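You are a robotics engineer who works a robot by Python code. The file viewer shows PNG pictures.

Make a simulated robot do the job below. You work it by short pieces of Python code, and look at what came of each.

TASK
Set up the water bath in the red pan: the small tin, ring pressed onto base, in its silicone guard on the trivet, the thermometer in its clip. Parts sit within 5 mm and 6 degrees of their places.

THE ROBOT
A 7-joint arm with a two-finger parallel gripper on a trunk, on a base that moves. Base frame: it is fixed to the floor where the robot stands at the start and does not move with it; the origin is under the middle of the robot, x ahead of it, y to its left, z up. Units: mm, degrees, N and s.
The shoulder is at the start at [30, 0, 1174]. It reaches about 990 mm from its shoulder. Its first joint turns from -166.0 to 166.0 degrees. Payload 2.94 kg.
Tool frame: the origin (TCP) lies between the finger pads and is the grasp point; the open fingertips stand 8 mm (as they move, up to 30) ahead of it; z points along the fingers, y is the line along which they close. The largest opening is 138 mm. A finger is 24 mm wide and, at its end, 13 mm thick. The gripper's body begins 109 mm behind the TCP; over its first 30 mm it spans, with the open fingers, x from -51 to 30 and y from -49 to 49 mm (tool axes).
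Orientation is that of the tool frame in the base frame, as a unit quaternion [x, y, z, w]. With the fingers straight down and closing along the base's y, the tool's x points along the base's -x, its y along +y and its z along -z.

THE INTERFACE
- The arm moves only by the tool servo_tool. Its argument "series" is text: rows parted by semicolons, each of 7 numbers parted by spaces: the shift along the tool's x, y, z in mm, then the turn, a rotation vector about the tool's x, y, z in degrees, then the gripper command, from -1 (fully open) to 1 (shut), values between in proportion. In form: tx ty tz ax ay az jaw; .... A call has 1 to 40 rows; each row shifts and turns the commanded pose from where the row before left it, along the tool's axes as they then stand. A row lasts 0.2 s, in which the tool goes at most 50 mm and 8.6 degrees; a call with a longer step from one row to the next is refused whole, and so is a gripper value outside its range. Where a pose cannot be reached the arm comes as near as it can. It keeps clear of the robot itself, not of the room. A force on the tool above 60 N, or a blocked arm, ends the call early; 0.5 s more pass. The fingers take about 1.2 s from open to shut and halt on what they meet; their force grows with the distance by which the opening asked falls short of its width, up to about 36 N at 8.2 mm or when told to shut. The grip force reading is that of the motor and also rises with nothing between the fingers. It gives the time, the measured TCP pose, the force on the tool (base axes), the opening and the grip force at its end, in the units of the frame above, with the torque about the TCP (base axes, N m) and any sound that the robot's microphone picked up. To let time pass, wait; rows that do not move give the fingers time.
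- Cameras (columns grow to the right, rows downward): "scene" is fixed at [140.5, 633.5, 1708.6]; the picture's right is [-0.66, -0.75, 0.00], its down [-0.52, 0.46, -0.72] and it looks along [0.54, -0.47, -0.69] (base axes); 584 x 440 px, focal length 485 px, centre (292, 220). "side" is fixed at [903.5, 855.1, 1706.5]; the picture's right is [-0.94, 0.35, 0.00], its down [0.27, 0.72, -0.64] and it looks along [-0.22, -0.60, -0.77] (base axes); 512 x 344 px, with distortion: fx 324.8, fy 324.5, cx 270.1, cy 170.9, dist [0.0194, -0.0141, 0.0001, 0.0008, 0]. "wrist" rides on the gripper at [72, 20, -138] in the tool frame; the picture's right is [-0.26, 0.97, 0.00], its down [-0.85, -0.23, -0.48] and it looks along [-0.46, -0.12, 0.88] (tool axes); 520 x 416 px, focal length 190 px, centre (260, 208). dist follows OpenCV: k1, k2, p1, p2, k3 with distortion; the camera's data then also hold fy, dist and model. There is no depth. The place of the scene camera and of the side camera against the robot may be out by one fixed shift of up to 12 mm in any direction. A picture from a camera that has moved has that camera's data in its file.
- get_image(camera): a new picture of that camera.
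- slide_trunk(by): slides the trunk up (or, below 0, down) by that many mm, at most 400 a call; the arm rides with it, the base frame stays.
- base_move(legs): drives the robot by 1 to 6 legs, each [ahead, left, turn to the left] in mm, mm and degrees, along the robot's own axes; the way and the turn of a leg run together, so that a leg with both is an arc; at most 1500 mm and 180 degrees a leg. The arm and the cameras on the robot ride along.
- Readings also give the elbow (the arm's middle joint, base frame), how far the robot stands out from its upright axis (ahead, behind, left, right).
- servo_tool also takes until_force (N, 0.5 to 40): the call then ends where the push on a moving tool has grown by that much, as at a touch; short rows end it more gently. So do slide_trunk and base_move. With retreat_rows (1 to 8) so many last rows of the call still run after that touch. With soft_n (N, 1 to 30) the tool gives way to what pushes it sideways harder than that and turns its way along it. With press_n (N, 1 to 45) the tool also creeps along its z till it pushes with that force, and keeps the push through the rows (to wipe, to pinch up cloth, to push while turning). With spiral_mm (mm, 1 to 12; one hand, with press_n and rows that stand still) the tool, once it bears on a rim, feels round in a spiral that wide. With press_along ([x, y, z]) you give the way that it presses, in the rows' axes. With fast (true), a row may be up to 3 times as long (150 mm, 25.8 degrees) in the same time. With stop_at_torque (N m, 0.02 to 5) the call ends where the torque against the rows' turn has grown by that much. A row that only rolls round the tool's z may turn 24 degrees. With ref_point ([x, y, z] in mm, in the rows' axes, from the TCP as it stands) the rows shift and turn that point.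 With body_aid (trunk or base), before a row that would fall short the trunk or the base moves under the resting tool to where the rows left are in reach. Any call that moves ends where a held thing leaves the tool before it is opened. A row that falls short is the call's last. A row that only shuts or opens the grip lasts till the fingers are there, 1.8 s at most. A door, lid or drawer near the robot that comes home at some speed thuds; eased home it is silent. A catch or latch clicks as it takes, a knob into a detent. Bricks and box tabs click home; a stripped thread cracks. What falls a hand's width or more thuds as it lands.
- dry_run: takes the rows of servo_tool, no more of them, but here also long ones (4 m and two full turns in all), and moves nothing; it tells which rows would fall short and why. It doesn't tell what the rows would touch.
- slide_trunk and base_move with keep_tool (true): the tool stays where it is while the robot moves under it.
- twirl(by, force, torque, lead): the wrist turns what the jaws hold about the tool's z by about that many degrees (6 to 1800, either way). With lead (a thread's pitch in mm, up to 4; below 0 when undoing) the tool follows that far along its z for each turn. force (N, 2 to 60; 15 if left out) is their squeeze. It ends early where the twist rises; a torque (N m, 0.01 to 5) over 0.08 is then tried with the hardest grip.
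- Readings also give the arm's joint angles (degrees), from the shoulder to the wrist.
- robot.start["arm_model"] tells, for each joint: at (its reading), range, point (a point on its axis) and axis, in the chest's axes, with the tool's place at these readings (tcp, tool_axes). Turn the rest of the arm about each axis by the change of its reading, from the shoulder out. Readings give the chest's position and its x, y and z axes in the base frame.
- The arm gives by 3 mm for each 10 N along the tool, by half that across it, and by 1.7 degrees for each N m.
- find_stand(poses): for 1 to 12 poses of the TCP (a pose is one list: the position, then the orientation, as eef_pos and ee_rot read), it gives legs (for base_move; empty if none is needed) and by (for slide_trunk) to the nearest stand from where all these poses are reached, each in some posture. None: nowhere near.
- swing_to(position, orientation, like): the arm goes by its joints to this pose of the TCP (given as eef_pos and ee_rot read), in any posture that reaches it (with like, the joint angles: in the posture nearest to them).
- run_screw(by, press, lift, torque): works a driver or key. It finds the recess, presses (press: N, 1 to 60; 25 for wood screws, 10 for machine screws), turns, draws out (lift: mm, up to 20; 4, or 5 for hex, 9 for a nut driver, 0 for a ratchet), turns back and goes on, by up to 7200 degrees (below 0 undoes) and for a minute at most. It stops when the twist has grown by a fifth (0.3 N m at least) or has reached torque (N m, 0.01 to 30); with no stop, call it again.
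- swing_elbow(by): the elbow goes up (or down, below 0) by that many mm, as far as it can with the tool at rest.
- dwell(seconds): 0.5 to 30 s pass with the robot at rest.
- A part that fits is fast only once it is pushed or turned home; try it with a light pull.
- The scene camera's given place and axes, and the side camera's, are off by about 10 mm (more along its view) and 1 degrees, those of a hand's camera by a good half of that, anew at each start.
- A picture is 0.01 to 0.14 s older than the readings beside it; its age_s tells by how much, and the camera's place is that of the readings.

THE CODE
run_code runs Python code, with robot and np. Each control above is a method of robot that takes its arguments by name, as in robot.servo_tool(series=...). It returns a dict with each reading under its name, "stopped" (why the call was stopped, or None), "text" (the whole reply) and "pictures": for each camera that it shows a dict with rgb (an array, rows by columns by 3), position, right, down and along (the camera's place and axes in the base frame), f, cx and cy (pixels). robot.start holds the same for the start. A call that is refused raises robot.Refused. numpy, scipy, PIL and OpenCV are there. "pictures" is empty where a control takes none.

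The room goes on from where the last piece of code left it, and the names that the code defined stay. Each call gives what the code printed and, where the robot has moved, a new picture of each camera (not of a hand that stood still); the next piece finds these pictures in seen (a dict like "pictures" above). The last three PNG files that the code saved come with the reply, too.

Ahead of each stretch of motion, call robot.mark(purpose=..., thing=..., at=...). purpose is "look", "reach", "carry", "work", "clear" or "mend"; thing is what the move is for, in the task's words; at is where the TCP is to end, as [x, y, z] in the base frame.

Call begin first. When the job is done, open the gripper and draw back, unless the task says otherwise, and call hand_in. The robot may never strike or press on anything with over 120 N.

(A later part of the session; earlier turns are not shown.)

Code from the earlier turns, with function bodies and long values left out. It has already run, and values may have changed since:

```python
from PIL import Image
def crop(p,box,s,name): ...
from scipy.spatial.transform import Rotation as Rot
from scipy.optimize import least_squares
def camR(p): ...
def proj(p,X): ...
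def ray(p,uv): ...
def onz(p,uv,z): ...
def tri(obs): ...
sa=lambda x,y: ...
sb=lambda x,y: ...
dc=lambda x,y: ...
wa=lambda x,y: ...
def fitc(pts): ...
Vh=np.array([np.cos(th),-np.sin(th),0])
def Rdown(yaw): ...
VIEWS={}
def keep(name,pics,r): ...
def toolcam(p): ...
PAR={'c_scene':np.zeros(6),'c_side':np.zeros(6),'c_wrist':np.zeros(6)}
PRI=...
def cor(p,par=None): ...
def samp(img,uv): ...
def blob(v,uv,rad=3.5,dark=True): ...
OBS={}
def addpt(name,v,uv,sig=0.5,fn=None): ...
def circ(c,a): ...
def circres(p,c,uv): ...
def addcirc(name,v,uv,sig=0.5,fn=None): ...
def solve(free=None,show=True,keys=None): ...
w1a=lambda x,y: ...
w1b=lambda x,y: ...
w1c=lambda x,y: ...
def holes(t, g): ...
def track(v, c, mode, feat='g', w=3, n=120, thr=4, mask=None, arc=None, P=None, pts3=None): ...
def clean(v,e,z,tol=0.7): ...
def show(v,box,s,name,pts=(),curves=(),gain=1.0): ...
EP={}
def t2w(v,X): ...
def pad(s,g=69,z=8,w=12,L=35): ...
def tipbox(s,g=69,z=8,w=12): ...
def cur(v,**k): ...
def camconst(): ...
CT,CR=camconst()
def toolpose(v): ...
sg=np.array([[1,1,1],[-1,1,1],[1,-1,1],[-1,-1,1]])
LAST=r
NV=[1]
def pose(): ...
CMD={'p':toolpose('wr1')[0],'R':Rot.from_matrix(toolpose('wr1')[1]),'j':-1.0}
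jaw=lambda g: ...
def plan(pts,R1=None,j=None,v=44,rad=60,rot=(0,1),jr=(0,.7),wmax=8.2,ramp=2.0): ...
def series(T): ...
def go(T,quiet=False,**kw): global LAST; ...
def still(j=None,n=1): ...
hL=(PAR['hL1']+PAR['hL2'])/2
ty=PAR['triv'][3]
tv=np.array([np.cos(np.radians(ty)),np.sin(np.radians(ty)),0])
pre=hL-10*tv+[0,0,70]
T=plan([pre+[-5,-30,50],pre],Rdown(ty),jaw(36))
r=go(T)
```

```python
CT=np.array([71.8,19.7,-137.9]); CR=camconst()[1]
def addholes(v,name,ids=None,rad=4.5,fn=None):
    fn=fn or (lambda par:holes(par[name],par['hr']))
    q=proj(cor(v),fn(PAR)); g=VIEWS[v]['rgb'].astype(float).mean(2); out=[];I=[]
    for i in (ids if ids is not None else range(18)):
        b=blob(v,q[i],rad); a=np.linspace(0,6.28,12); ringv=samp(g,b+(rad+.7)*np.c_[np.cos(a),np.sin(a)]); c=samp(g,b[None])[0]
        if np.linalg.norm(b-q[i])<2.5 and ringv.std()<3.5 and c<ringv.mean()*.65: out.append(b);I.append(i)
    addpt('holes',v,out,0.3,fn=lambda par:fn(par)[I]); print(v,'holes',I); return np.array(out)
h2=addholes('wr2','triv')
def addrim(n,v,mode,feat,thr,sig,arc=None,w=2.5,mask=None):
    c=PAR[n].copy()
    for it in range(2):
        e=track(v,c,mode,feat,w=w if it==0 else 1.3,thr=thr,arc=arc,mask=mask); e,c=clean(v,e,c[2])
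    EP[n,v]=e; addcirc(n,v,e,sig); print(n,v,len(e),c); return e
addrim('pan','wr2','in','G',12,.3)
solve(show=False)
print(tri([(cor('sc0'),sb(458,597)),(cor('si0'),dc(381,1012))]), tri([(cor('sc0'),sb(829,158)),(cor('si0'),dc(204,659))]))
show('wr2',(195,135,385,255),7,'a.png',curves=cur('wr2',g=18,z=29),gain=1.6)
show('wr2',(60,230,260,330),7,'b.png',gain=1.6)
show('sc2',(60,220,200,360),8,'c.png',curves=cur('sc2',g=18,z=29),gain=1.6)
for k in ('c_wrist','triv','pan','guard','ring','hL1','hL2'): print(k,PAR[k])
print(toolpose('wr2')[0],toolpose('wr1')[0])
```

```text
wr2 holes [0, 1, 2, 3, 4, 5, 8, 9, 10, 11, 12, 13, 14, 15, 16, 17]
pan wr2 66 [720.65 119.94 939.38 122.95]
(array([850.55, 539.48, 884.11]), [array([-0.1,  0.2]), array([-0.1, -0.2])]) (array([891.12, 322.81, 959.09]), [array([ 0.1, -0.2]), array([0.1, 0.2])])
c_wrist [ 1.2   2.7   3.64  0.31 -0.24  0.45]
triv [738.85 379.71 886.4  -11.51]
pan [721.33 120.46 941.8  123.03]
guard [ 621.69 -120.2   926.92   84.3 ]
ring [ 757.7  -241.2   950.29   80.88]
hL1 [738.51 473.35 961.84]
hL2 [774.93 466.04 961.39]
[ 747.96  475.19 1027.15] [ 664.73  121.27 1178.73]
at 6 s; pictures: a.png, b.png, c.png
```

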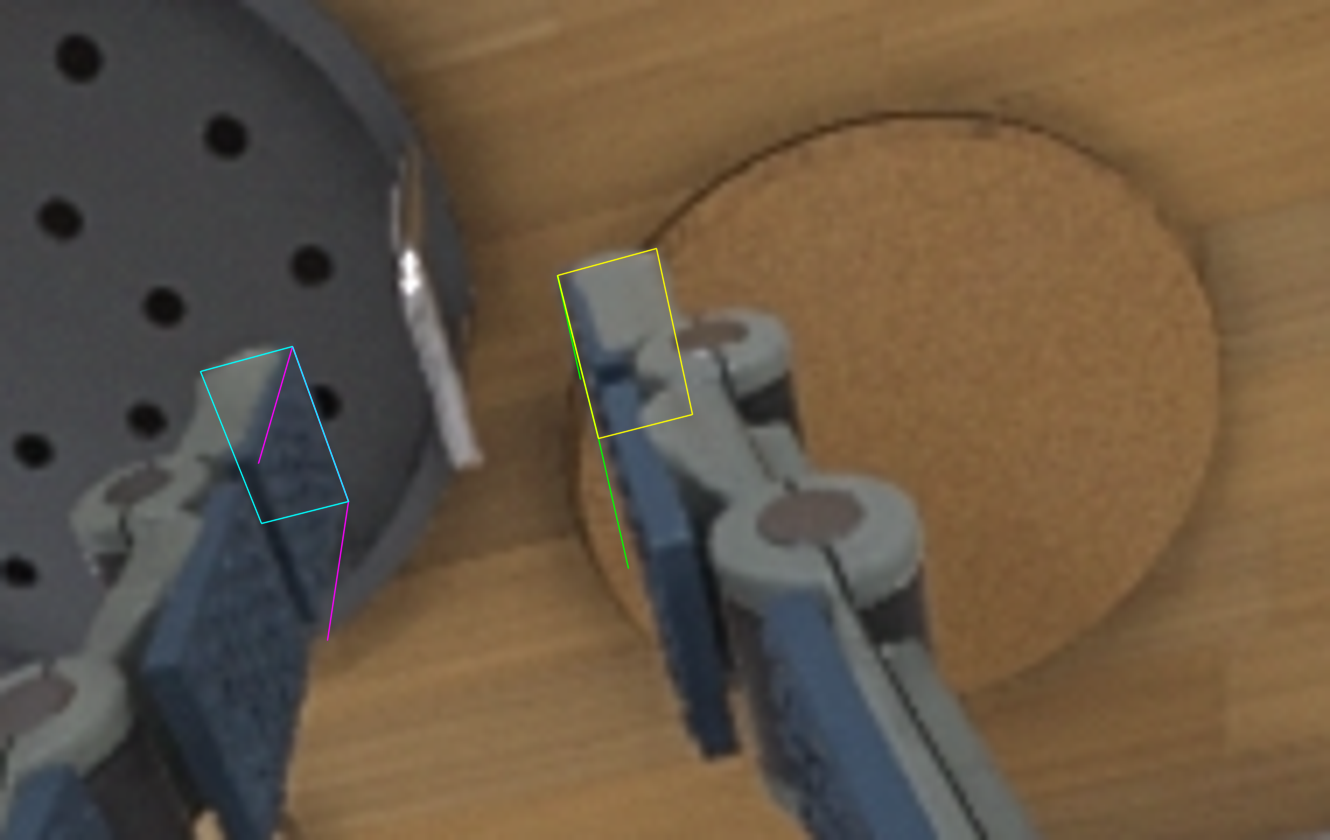

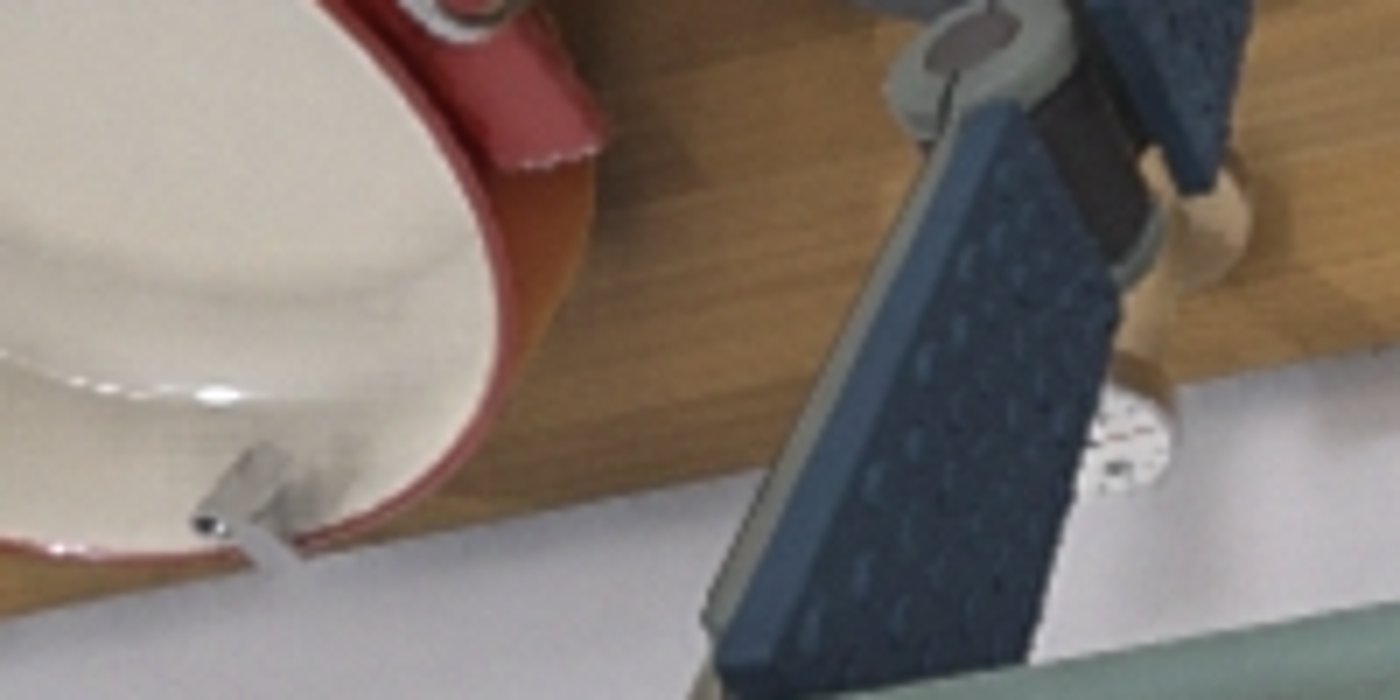

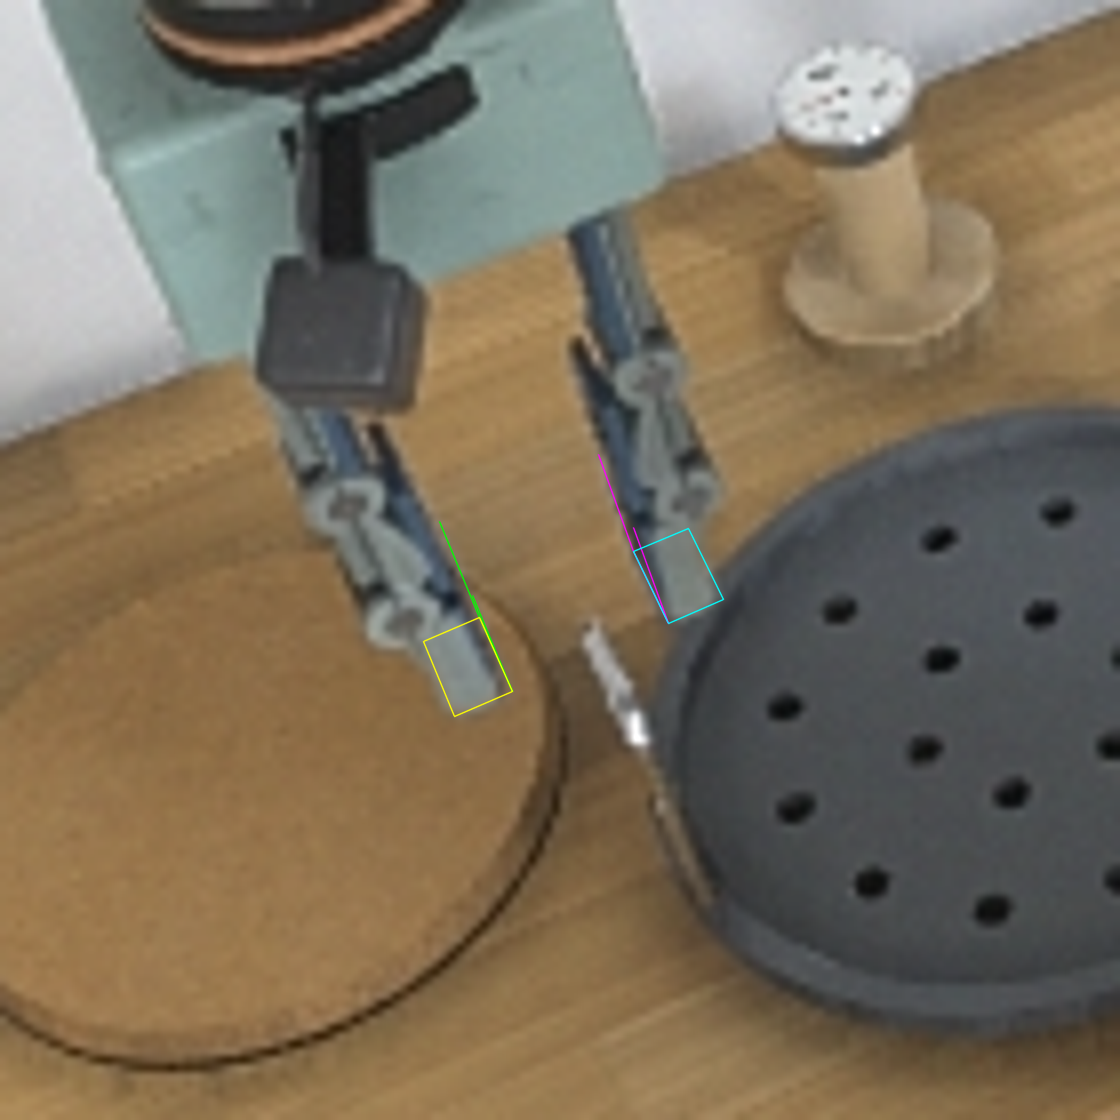

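```python
w2a=lambda x,y:(195+x/7,135+y/7); w2b=lambda x,y:(60+x/7,230+y/7); s2c=lambda x,y:(60+x/8,220+y/8)
addpt('hL1','wr2',w2a(409,262),.8); addpt('hL2','wr2',w2a(466,458),.8); addpt('clip','wr2',w2b(207,523),.6)
PAR['dial']=np.array([891,323,959.]); addpt('dial','sc0',s2c(846,94),.5); addpt('dial','si0',dc(204,659),.5); addpt('dial','wr2',w2b(1118,437),.8)
PAR['base']=np.array([850.5,539.5,876,77.]); PAR['crust']=np.array([850.5,539.5,884,75.])
def addfix(n,v,mode,feat,thr,sig,arc=None,w=2.0):
    e=track(v,PAR[n],mode,feat,w=w,thr=thr,arc=arc); e,c=clean(v,e,PAR[n][2]); EP[n,v]=e; addcirc(n,v,e,sig); print(n,v,len(e),c)
addfix('base','wr2','valley','g',3,.5,arc=[(160,235)],w=3)
addfix('base','wr1','valley','g',3,.5,arc=[(170,300)],w=3)
addfix('base','sc0','valley','g',3,.5,arc=[(100,250)])
addfix('base','si0','valley','g',2,.7,arc=[(30,130)],w=1.5)
addfix('crust','wr2','in','R',4,.5,arc=[(10,150)],w=3)
addfix('crust','wr1','in','R',3,.5,arc=[(230,370)],w=2)
addfix('crust','si0','in','R',3,.5,arc=[(180,350)],w=1.5)
addfix('crust','sc0','in','R',3,.5,arc=[(270,440)],w=1.5)
OBS['conc','b']=lambda par,C:(par['base'][:2]-par['crust'][:2])/.1
solve()
A=np.linspace(0,2*np.pi,100)
show('wr2',(195,135,385,255),7,'a.png',[EP['base','wr2'],EP['crust','wr2']],[proj(cor('wr2'),circ(PAR[k],A)) for k in ('base','crust')],gain=1.6)
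show('sc0',(40,270,160,370),9,'b.png',[EP['base','sc0'],EP['crust','sc0']],[proj(cor('sc0'),circ(PAR[k],A)) for k in ('base','crust')],gain=1.6)
```

```text
base wr2 19 [852.24 537.37 876.    75.71]
base wr1 41 [852.43 541.32 876.    75.78]
base sc0 24 [854.49 538.67 876.    76.45]
base si0 6 [849.32 542.81 876.    70.24]
crust wr2 42 [851.89 533.82 884.    77.36]
crust wr1 25 [845.79 545.94 884.    81.57]
crust si0 57 [850.06 536.86 884.    73.95]
crust sc0 52 [856.23 537.3  884.    72.46]
c_scene [-0.65 -9.47 13.86  0.02  0.9   1.32] +- [2.19 2.13 1.13 0.12 0.12 0.05]
c_side [-0.37  1.    7.54 -0.95  0.28 -0.36] +- [3.62 2.84 2.12 0.15 0.2  0.13]
c_wrist [ 1.34  2.8   3.73  0.36 -0.3   0.48] +- [0.3  0.43 1.11 0.07 0.05 0.03]
triv [738.7  379.52 886.17 -11.57] +- [0.48 0.39 1.12 0.09]
hr [27.96 62.01] +- [0.13 0.11]
pan [721.06 120.29 941.62 123.  ] +- [0.5  0.39 1.08 0.09]
guard [ 621.24 -120.33  926.92   84.28] +- [0.68 0.68 1.28 0.28]
ring [ 757.04 -241.45  950.26   80.8 ] +- [0.89 1.07 1.42 0.4 ]
clip [823.94  99.71 949.26] +- [1.15 1.64 1.67]
ph1 [659.37 -19.29 935.83] +- [1.39 1.5  2.62]
ph2 [719.95 -32.48 936.33] +- [1.6  1.58 2.55]
ph3 [720.93 273.85 933.29] +- [1.38 1.13 2.52]
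tc [ 481.61 -300.08  875.15] +- [1.25 2.94 3.03]
hR1 [701.07 294.16 961.9 ] +- [1.26 1.09 2.22]
hR2 [737.2  286.01 962.51] +- [1.36 1.1  2.31]
hL1 [738.91 472.91 961.99] +- [0.83 0.71 1.59]
hL2 [774.38 465.36 961.4 ] +- [0.96 0.75 1.65]
bL1 [737.18 468.98 893.18] +- [2.67 4.37 4.98]
bL2 [772.26 458.04 898.18] +- [3.1  4.35 5.02]
bR1 [703.1  294.29 893.65] +- [1.41 1.21 2.68]
bR2 [740.46 287.92 895.33] +- [1.46 1.21 2.57]
tip [11.23 68.87  7.98] +- [0.25 0.38 0.6 ]
dial [891.79 323.26 956.69] +- [1.51 1.32 2.08]
base [850.27 537.21 879.8   75.04] +- [0.58 0.42 1.39 0.44]
crust [850.28 537.17 886.1   73.84] +- [0.58 0.41 1.33 0.25]
{'holes/wr1': 0.3, 'holes/sc0': 0.4, 'holes/si0': 0.3, 'pan/wr0': 0.4, 'pan/sc0': 0.2, 'pan/wr1': 0.2, 'pan/si0': 0.2, 'guard/wr0': 0.2, 'guard/sc0': 0.2, 'guard/wr1': 0.2, 'guard/si0': 0.2, 'ring/wr0': 0.2, 'ring/sc0': 0.1, 'ring/wr1': 0.3, 'ring/si0': 0.2, 'clip/wr1': 0.3, 'clip/sc0': 0.8, 'clip/si0': 0.9, 'ph1/wr1': 0.3, 'ph1/wr0': 0.4, 'ph1/sc0': 0.9, 'ph1/si0': 0.6, 'ph2/wr1': 0.1, 'ph2/wr0': 0.1, 'ph2/sc0': 0.2, 'ph2/si0': 0.3, 'ph3/wr1': 0.3, 'ph3/sc0': 0.6, 'ph3/si0': 0.7, 'tc/wr1': 0.7, 'tc/wr0': 0.8, 'tc/sc0': 0.4, 'tc/si0': 0.5, 'hR1/wr1': 0.7, 'hR1/sc0': 0.8, 'hR1/si0': 0.2, 'hR2/wr1': 0.4, 'hR2/sc0': 0.7, 'hR2/si0': 0.7, 'hL1/wr1': 0.2, 'hL1/sc0': 0.7, 'hL1/si0': 0.2, 'hL2/wr1': 0.6, 'hL2/sc0': 0.6, 'hL2/si0': 0.5, 'bL1/wr1': 0.3, 'bL1/wr0': 0.4, 'bL2/wr1': 0.0, 'bL2/wr0': 0.1, 'bR1/wr1': 0.8, 'bR1/sc0': 0.8, 'bR1/si0': 0.5, 'bR2/wr1': 0.4, 'bR2/sc0': 0.6, 'bR2/si0': 0.4, 'tips/wr1': 0.4, 'tips/sc0': 0.7, 'holes/wr2': 0.6, 'pan/wr2': 0.3, 'hL1/wr2': 0.4, 'hL2/wr2': 0.4, 'clip/wr2': 0.6, 'dial/sc0': 0.4, 'dial/si0': 1.3, 'dial/wr2': 2.6, 'base/wr2': 0.3, 'base/wr1': 0.2, 'base/sc0': 0.2, 'base/si0': 0.5, 'crust/wr2': 0.6, 'crust/wr1':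 1.6, 'crust/si0': 0.2, 'crust/sc0': 0.4, 'conc/b': 0.3}
at 6 s; pictures: a.png, b.png
```

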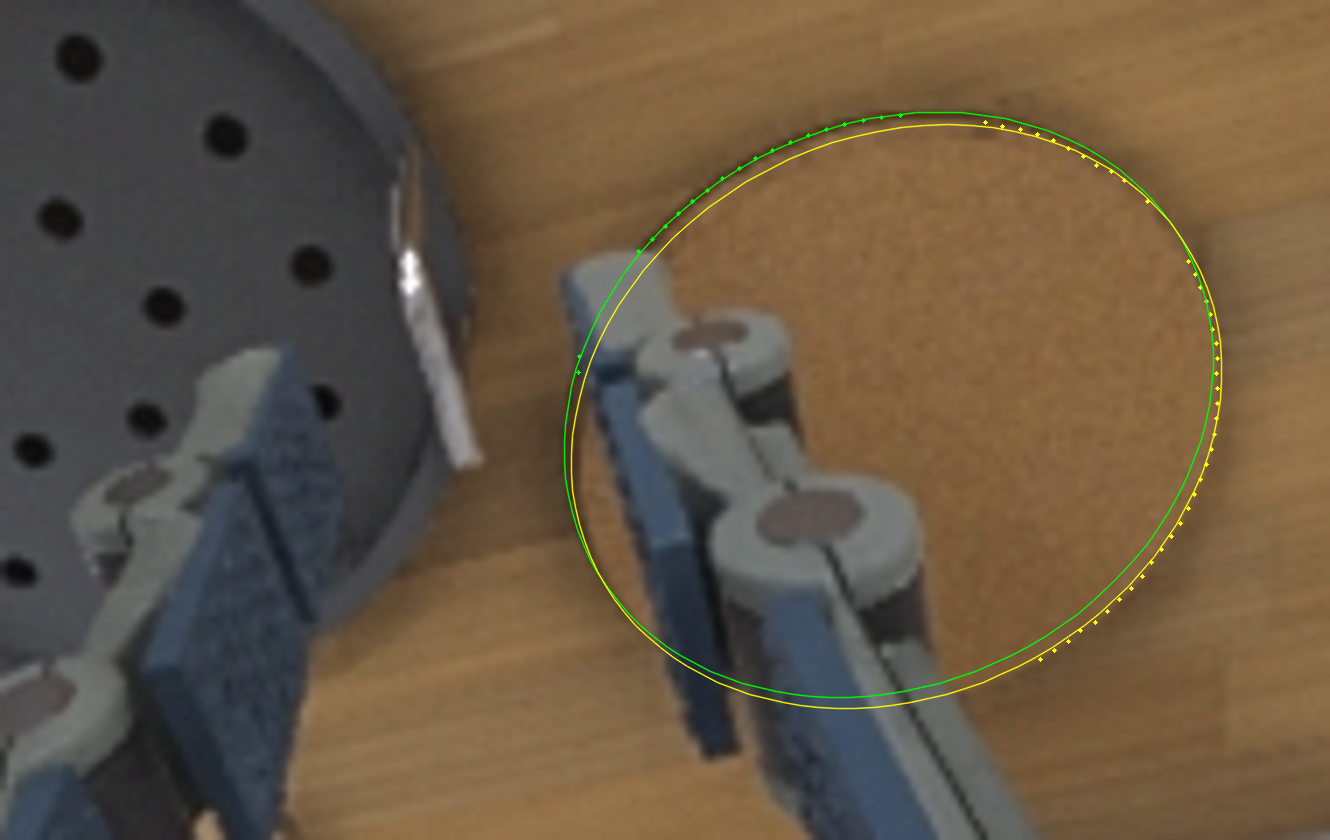

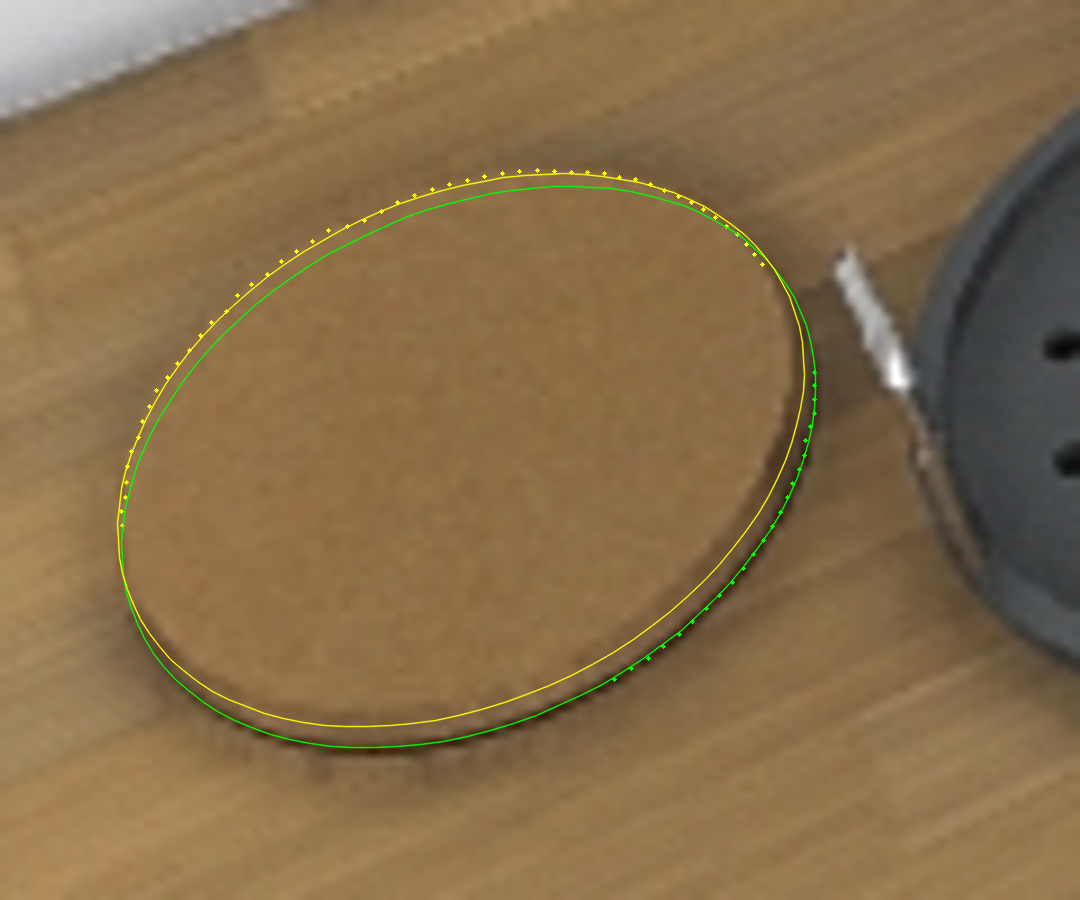

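```python
del OBS['crust','wr1'], OBS['dial','wr2']
def sync():
    tp,R=toolpose('wr%d'%NV[0]); CMD.update(p=tp,R=Rot.from_matrix(R))
sync()
g=np.array([746.6,471.2,971.])
T=plan([g],Rdown(-11.6),jaw(20),v=24,jr=(0,1)); T+=[(T[-1][0],T[-1][1],1.0)]*2
r=go(T)
v='wr%d'%NV[0]
show(v,(60,60,400,320),4,'a.png',[proj(cor(v),holes(PAR['triv'],PAR['hr'])),proj(cor(v),[PAR[k] for k in ('hL1','hL2','hR1','hR2')])],[proj(cor(v),circ(PAR[k],A)) for k in ('base',)],gain=1.5)
```

```text
view 3 aim [746.6 471.2 971. ] cam-tcp [743.89 470.42 976.97] rot err [-0.24  0.41  0.02]
t: 8.0
eef_pos: [743.9, 470.0, 975.7]
ee_rot: [0.102, 0.995, -0.003, -0.004]
ft_force: [0.2, 0.4, 0.8]
mean force: [1.06, -0.35, 1.17]
ft_torque: [-0.27, 0.07, 0.08]
finger_gap: 4.8
finger_force: 34.6
joint angles: [-48.7, 35.0, -16.6, 97.6, 12.3, 49.6, 27.9]
elbow: [472.7, 384.9, 1450.4]
joints allow a turn about the tool's z of: [180.0, -250.0]
robot x, y, heading: [254.9, 252.4, -10.8]
chest position: [253.0, 253.9, 1174.3]
at 8 s; pictures: scene, wrist, side, a.png
```

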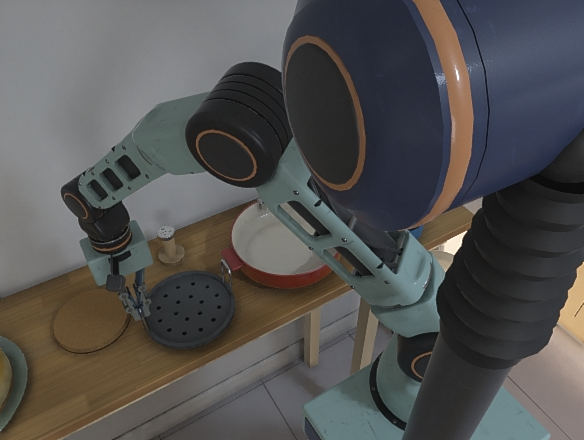

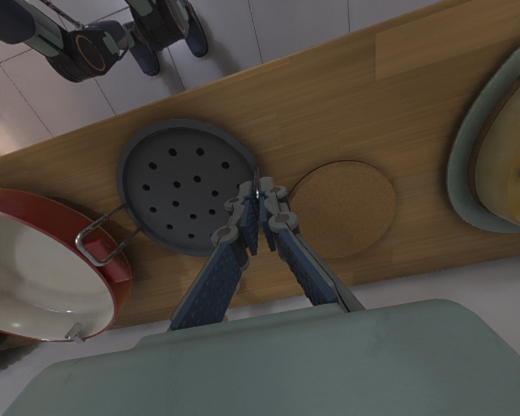

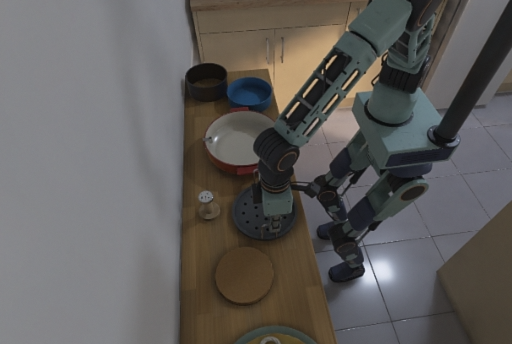

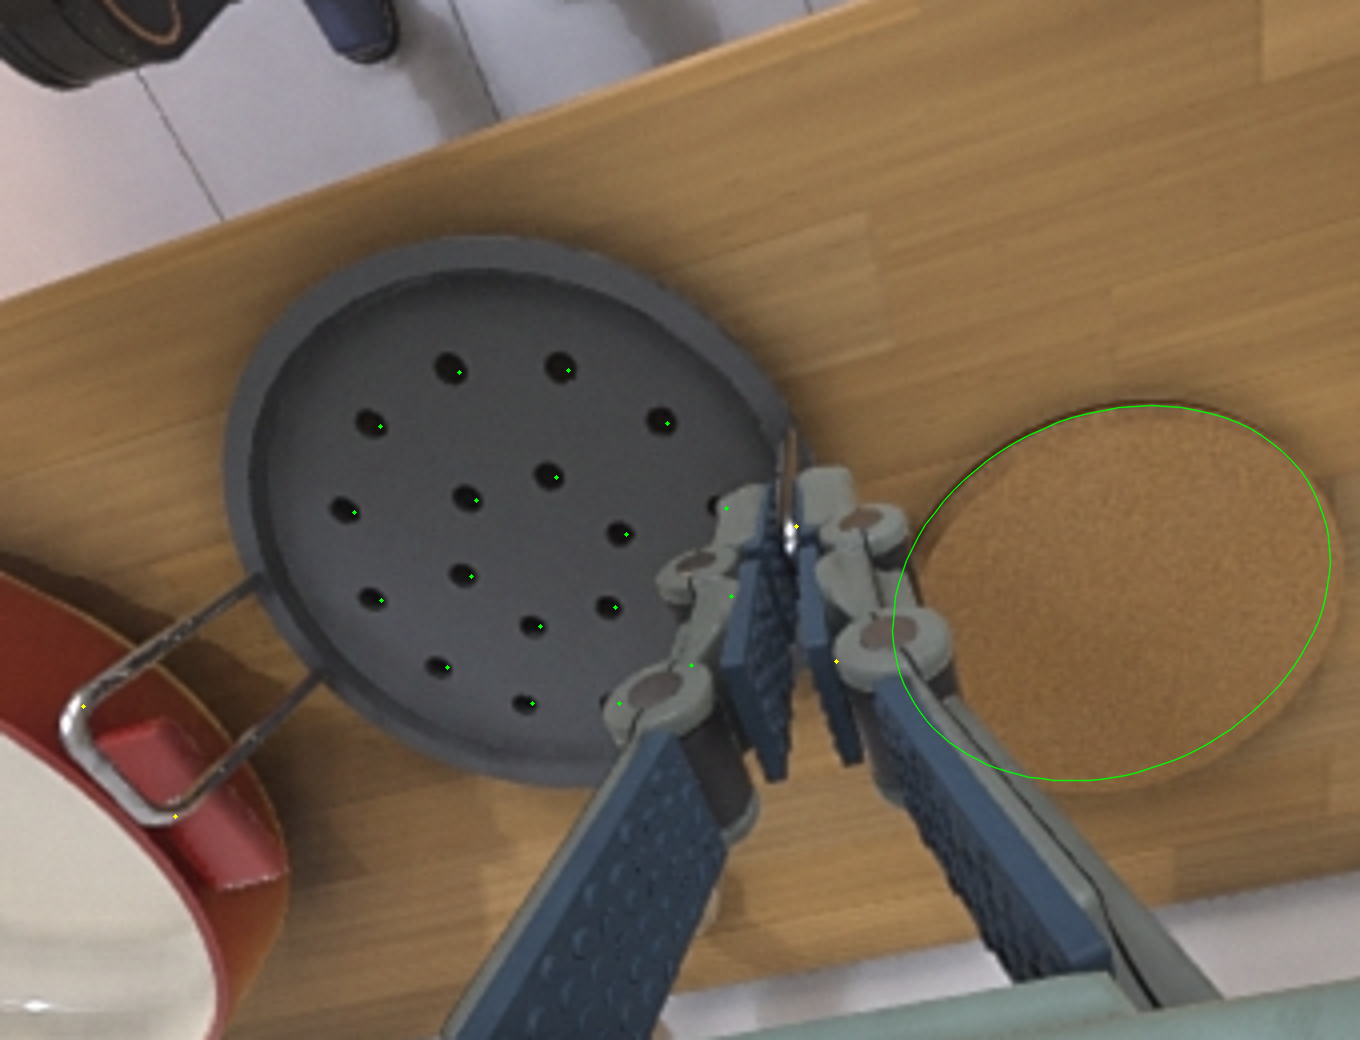

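```python
CMD['p']=np.array([744.6,469.9,975.0]); CMD['R']=Rot.from_rotvec(np.radians([.05,.25,-.03]))*Rdown(-11.6)
robot.mark(purpose='carry',thing='trivet',at=[727,212,980])
r=go(plan([[744.6,471,1075]],Rdown(-11.6),v=24))
v='wr%d'%NV[0]
def held(v0,v1,X):
    t0,R0=toolpose(v0); t1,R1=toolpose(v1); return ((np.array(X)-t0)@R0)@R1.T+t1
show(v,(60,60,400,320),4,'a.png',[proj(cor(v),held('wr3',v,holes(PAR['triv'],PAR['hr'])))],gain=1.5)
```

```text
view 4 aim [ 744.6  471.  1075. ] cam-tcp [ 744.33  471.63 1074.62] rot err [-0.22  0.26 -0.18]
t: 10.6
eef_pos: [744.2, 472.3, 1074.1]
ee_rot: [0.103, 0.995, -0.001, -0.002]
ft_force: [0.4, 0.1, -1.4]
ft_torque: [0.12, 0.02, -0.03]
finger_gap: 4.8
finger_force: 34.1
joint angles: [-49.7, 27.2, -17.7, 92.2, 9.0, 62.2, 30.8]
elbow: [441.4, 364.1, 1481.8]
joints allow a turn about the tool's z of: [180.0, -250.0]
robot x, y, heading: [254.9, 252.4, -10.8]
chest position: [253.7, 254.1, 1174.1]
at 11 s; pictures: scene, wrist, side, a.png
```

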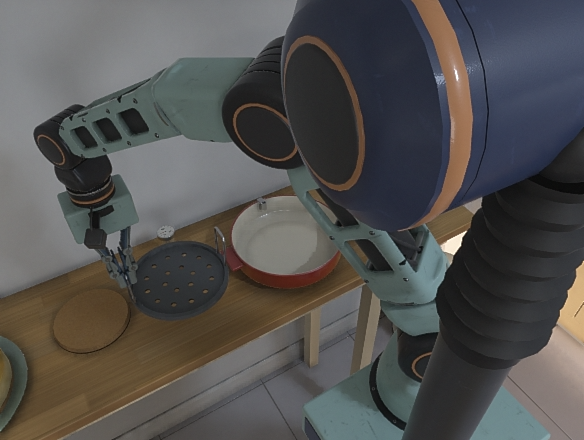

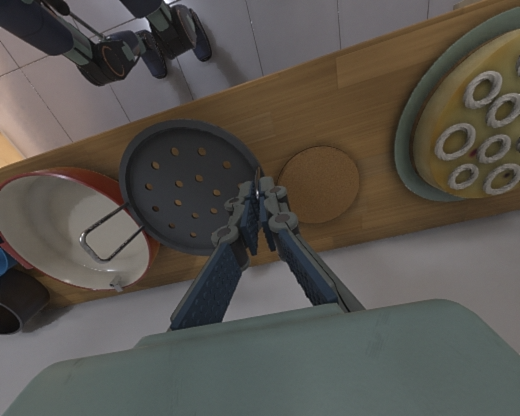

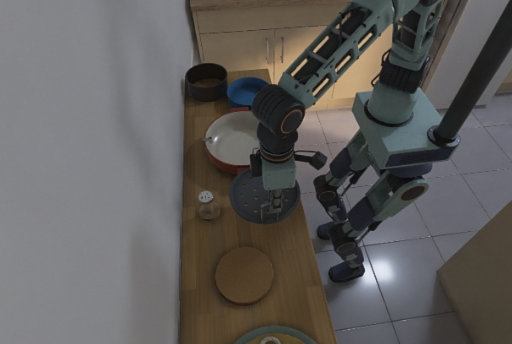

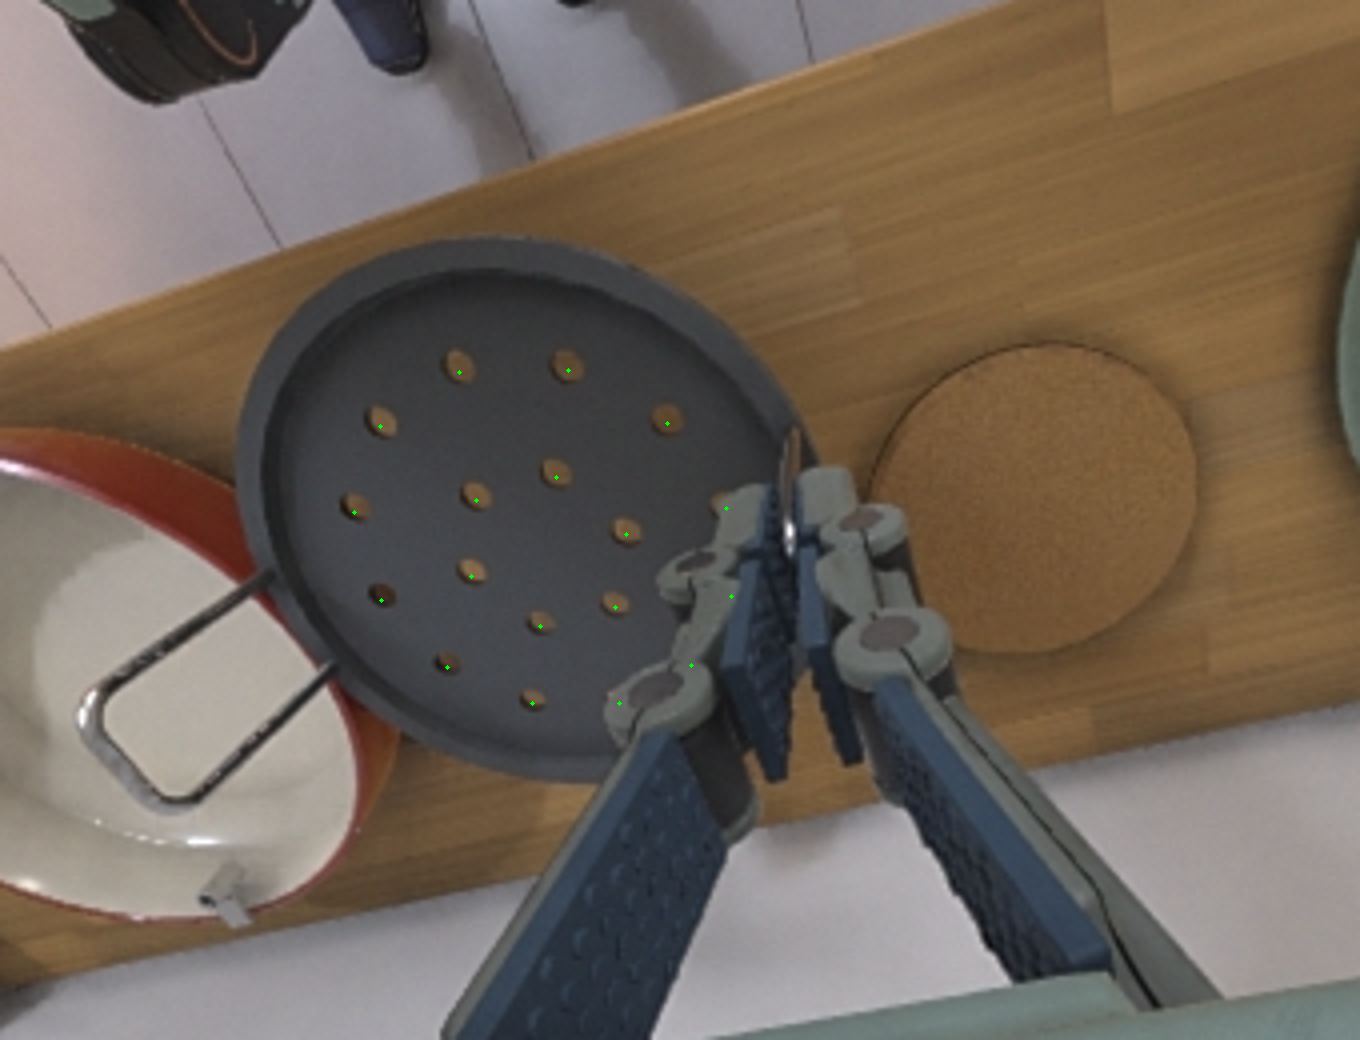

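```python
w4=lambda x,y:(60+x/4,60+y/4)
hp=np.array([w4(*q) for q in [(459,366),(568,365),(668,419),(381,421),(556,472),(477,495),(355,506),(627,530),(472,570),(382,594),(615,603),(541,622),(447,662),(532,699)]])
pred=proj(cor('wr4'),held('wr3','wr4',holes(PAR['triv'],PAR['hr']))); ids=np.argmin(np.linalg.norm(hp[:,None]-pred[None],axis=2),1)
R0=Rot.from_euler('z',PAR['triv'][3],degrees=True)
M=np.r_[holes([0,0,0,0],PAR['hr'])[ids],R0.inv().apply(np.array([PAR[k] for k in('hR1','hR2','hL1')])-PAR['triv'][:3])]
uv=np.r_[hp,[w4(92,706),w4(180,808),w4(790,530)]]
wt=np.r_[np.ones(len(hp)),.4,.4,.4][:,None]
s=least_squares(lambda x:((proj(cor('wr4'),x[:3]+Rot.from_rotvec(np.radians(x[3:])).apply(R0.apply(M)))-uv)*wt).ravel(),[738,380,985,0,0,0]); print(s.x,s.fun.std())
TH=s.x
def tcirc(r,h): return TH[:3]+Rot.from_rotvec(np.radians(TH[3:])).apply(circ([0,0,h,r],A))
addrim('pan','wr4','in','G',12,.3,arc=[(120,400)]); addrim('pan','wr3','in','G',12,.3)
show('wr4',(60,60,400,320),4,'a.png',[EP['pan','wr4']],[proj(cor('wr4'),tcirc(*q)) for q in ((95,7),(87,7))],gain=1.5)
show('sc4',(110,210,270,340),8,'b.png',[],[proj(cor('sc4'),tcirc(*q)) for q in ((95,7),(87,7))],gain=1.5)
```

```text
[737.72 381.53 983.07   0.89   0.4   -0.36] 0.2192221327197858
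pan wr4 62 [719.95 114.85 941.62 123.98]
pan wr3 45 [716.92 114.13 941.62 127.9 ]
at 11 s; pictures: a.png, b.png
```

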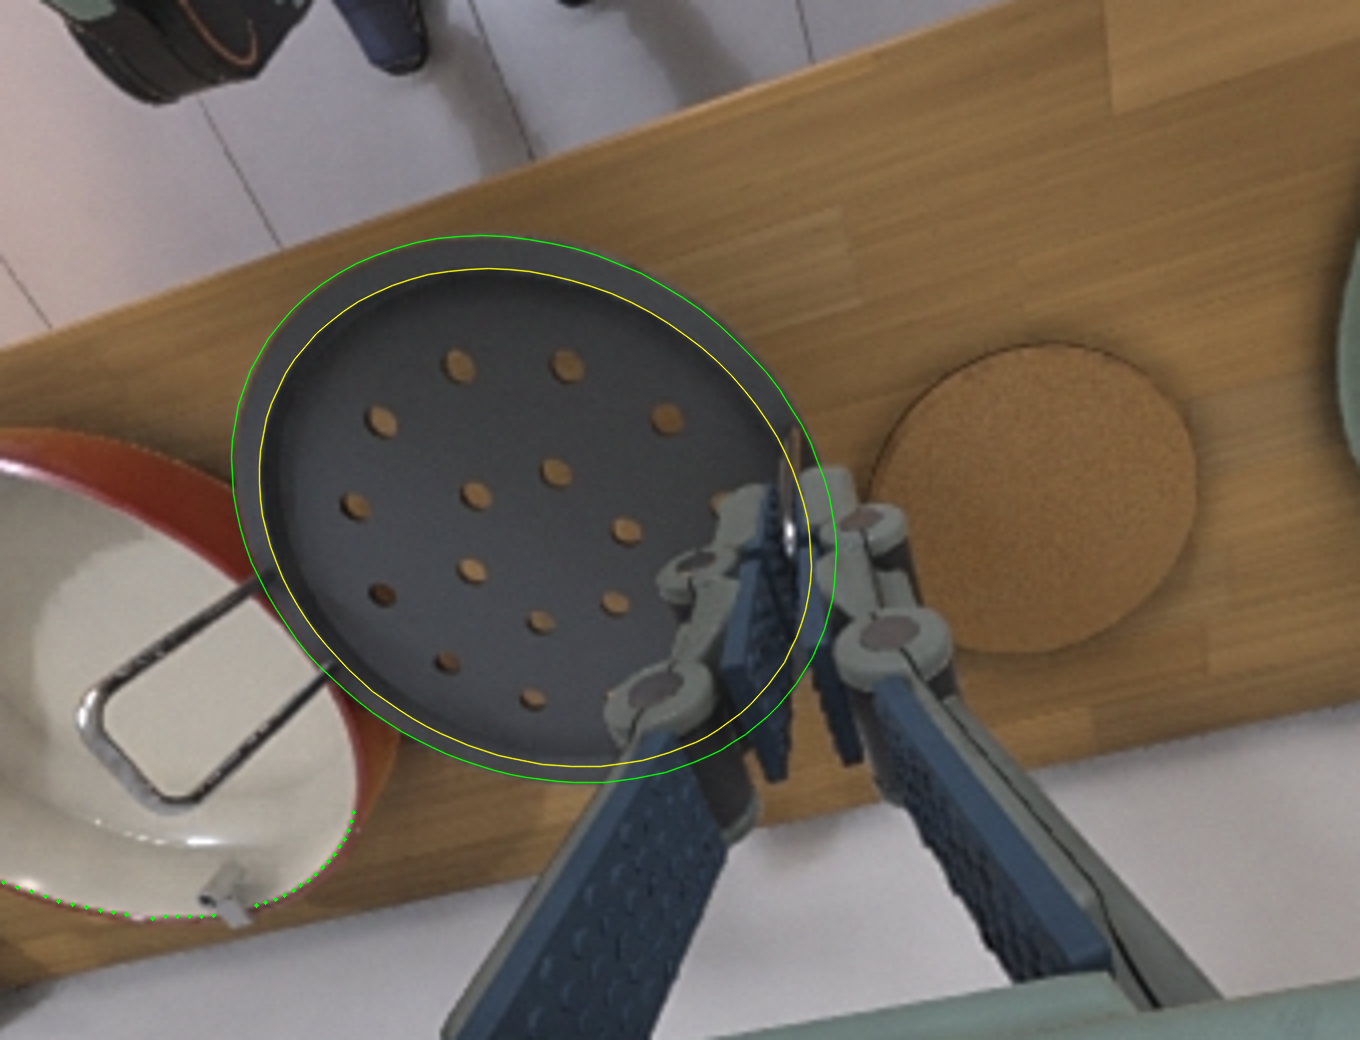

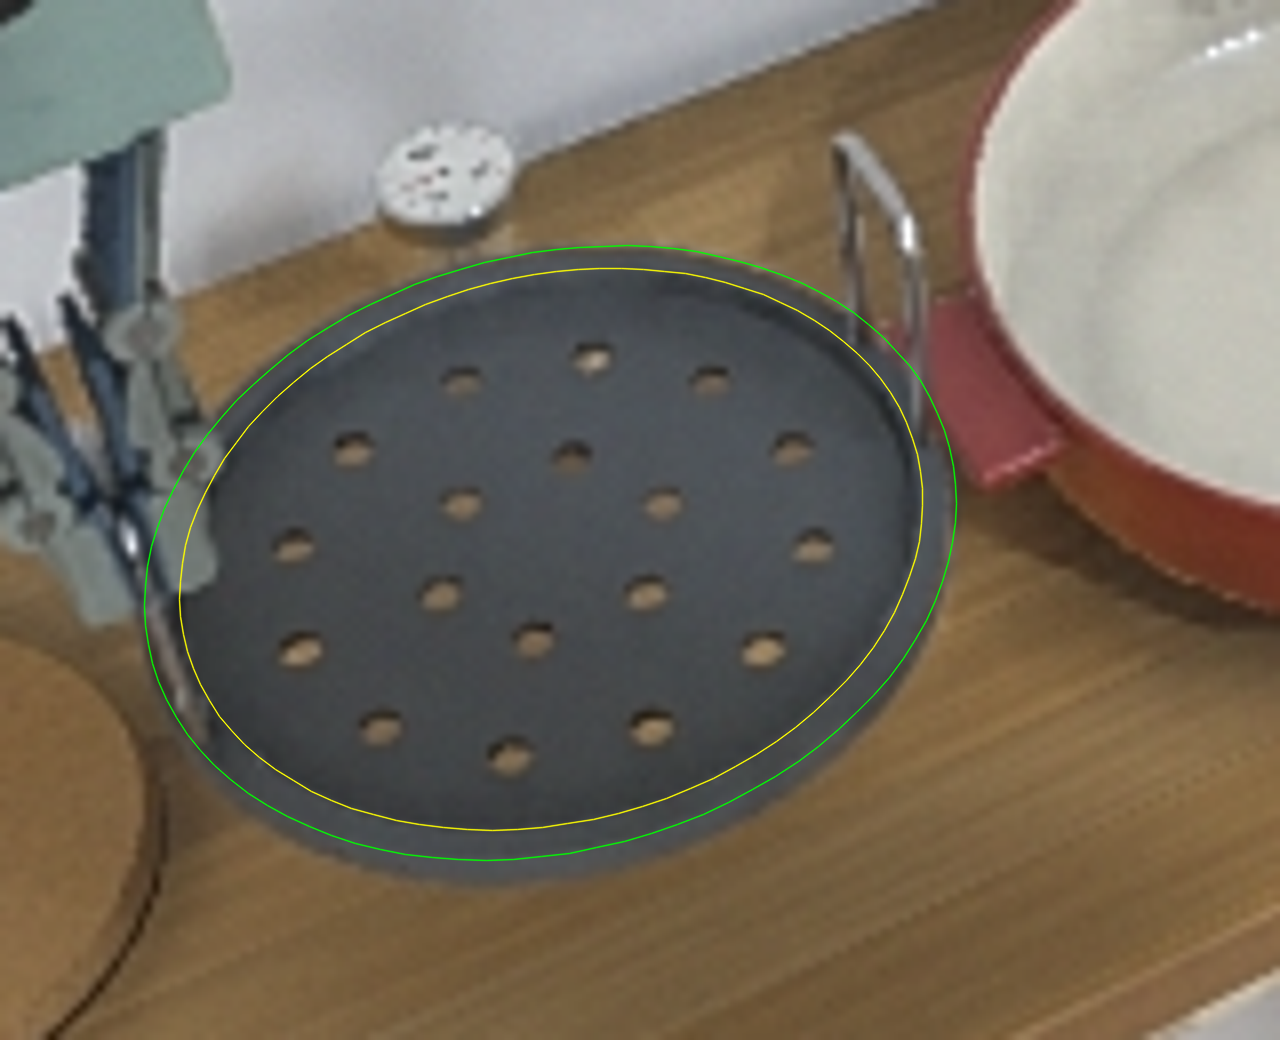

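```python
def cor(p,par=None):
    par=par or PAR; name=None
    if isinstance(p,str): name=p; p=VIEWS[p]
    R=camR(p); u,s,vt=np.linalg.svd(R); R=u@vt; pos=np.array(p['position'],float)
    if name and 'd_'+name in par:   # small per-picture error of the reported tool pose (about the TCP)
        d=par['d_'+name]; tcp=pos-R.T@CR@CT; E=Rot.from_rotvec(np.radians(d[3:])).as_matrix()
        pos=tcp+d[:3]+E@(pos-tcp); R=R@E.T
    c=par['c_'+p['cam']]; q=dict(p); q['position']=pos+R.T@c[:3]
    q['right'],q['down'],q['along']=Rot.from_rotvec(np.radians(c[3:])).as_matrix().T@R; return q
def loosen(v): PAR['d_'+v]=np.zeros(6); PRI['d_'+v]=(np.zeros(6),np.array([.6,.6,.6,.12,.12,.12]))
def truetool(v,par=None):
    par=par or PAR; t,R=toolpose(v); d=par.get('d_wr'+v[2:],np.zeros(6)); return t+d[:3],Rot.from_rotvec(np.radians(d[3:])).as_matrix()@R
def t2w(v,X,par=None):
    t,R=truetool(v,par); return t+np.array(X,float)@R.T
addpt('tips','wr1',[(340.9,166.7),(343.1,192.3),(179.1,209.2),(189.8,229.7)],0.6,fn=lambda par:t2w('wr1',sg*par['tip'],par))
t4,R4=toolpose('wr4'); lev=Rot.from_rotvec(np.radians([-TH[3],-TH[4],0]))
off=lev.apply(TH[:3]-t4); print(off)
Rt=lev*CMD['R']; tgt=np.array([*PAR['pan'][:2],975])-3*Vh-off
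r=go(plan([tgt+[0,25,9],tgt],Rt,v=36))
v='wr%d'%NV[0]
def tc2(r,h): return held('wr4',v,tcirc(r,h))
show(v,(60,60,400,320),4,'a.png',[proj(cor(v),PAR['clip'])],[proj(cor(v),q) for q in (tc2(95,7),circ(PAR['pan'],A))],gain=1.5)
```

```text
[ -5.97 -91.51 -90.19]
view 5 aim [ 724.08  212.37 1065.19] cam-tcp [ 723.92  212.28 1063.12] rot err [-0.03  0.1   0.01]
t: 13.2
eef_pos: [723.8, 212.9, 1063.1]
ee_rot: [0.102, 0.995, -0.007, 0.003]
ft_force: [-0.2, -0.4, -1.9]
ft_torque: [0.13, 0.0, -0.01]
finger_gap: 4.8
finger_force: 34.2
joint angles: [-28.6, 18.1, -26.1, 108.9, 8.6, 54.6, -0.3]
elbow: [422.2, 278.0, 1507.6]
joints allow a turn about the tool's z of: [220.0, -180.0]
robot x, y, heading: [254.9, 252.4, -10.8]
chest position: [253.6, 254.0, 1174.4]
at 13 s; pictures: scene, wrist, side, a.png
```

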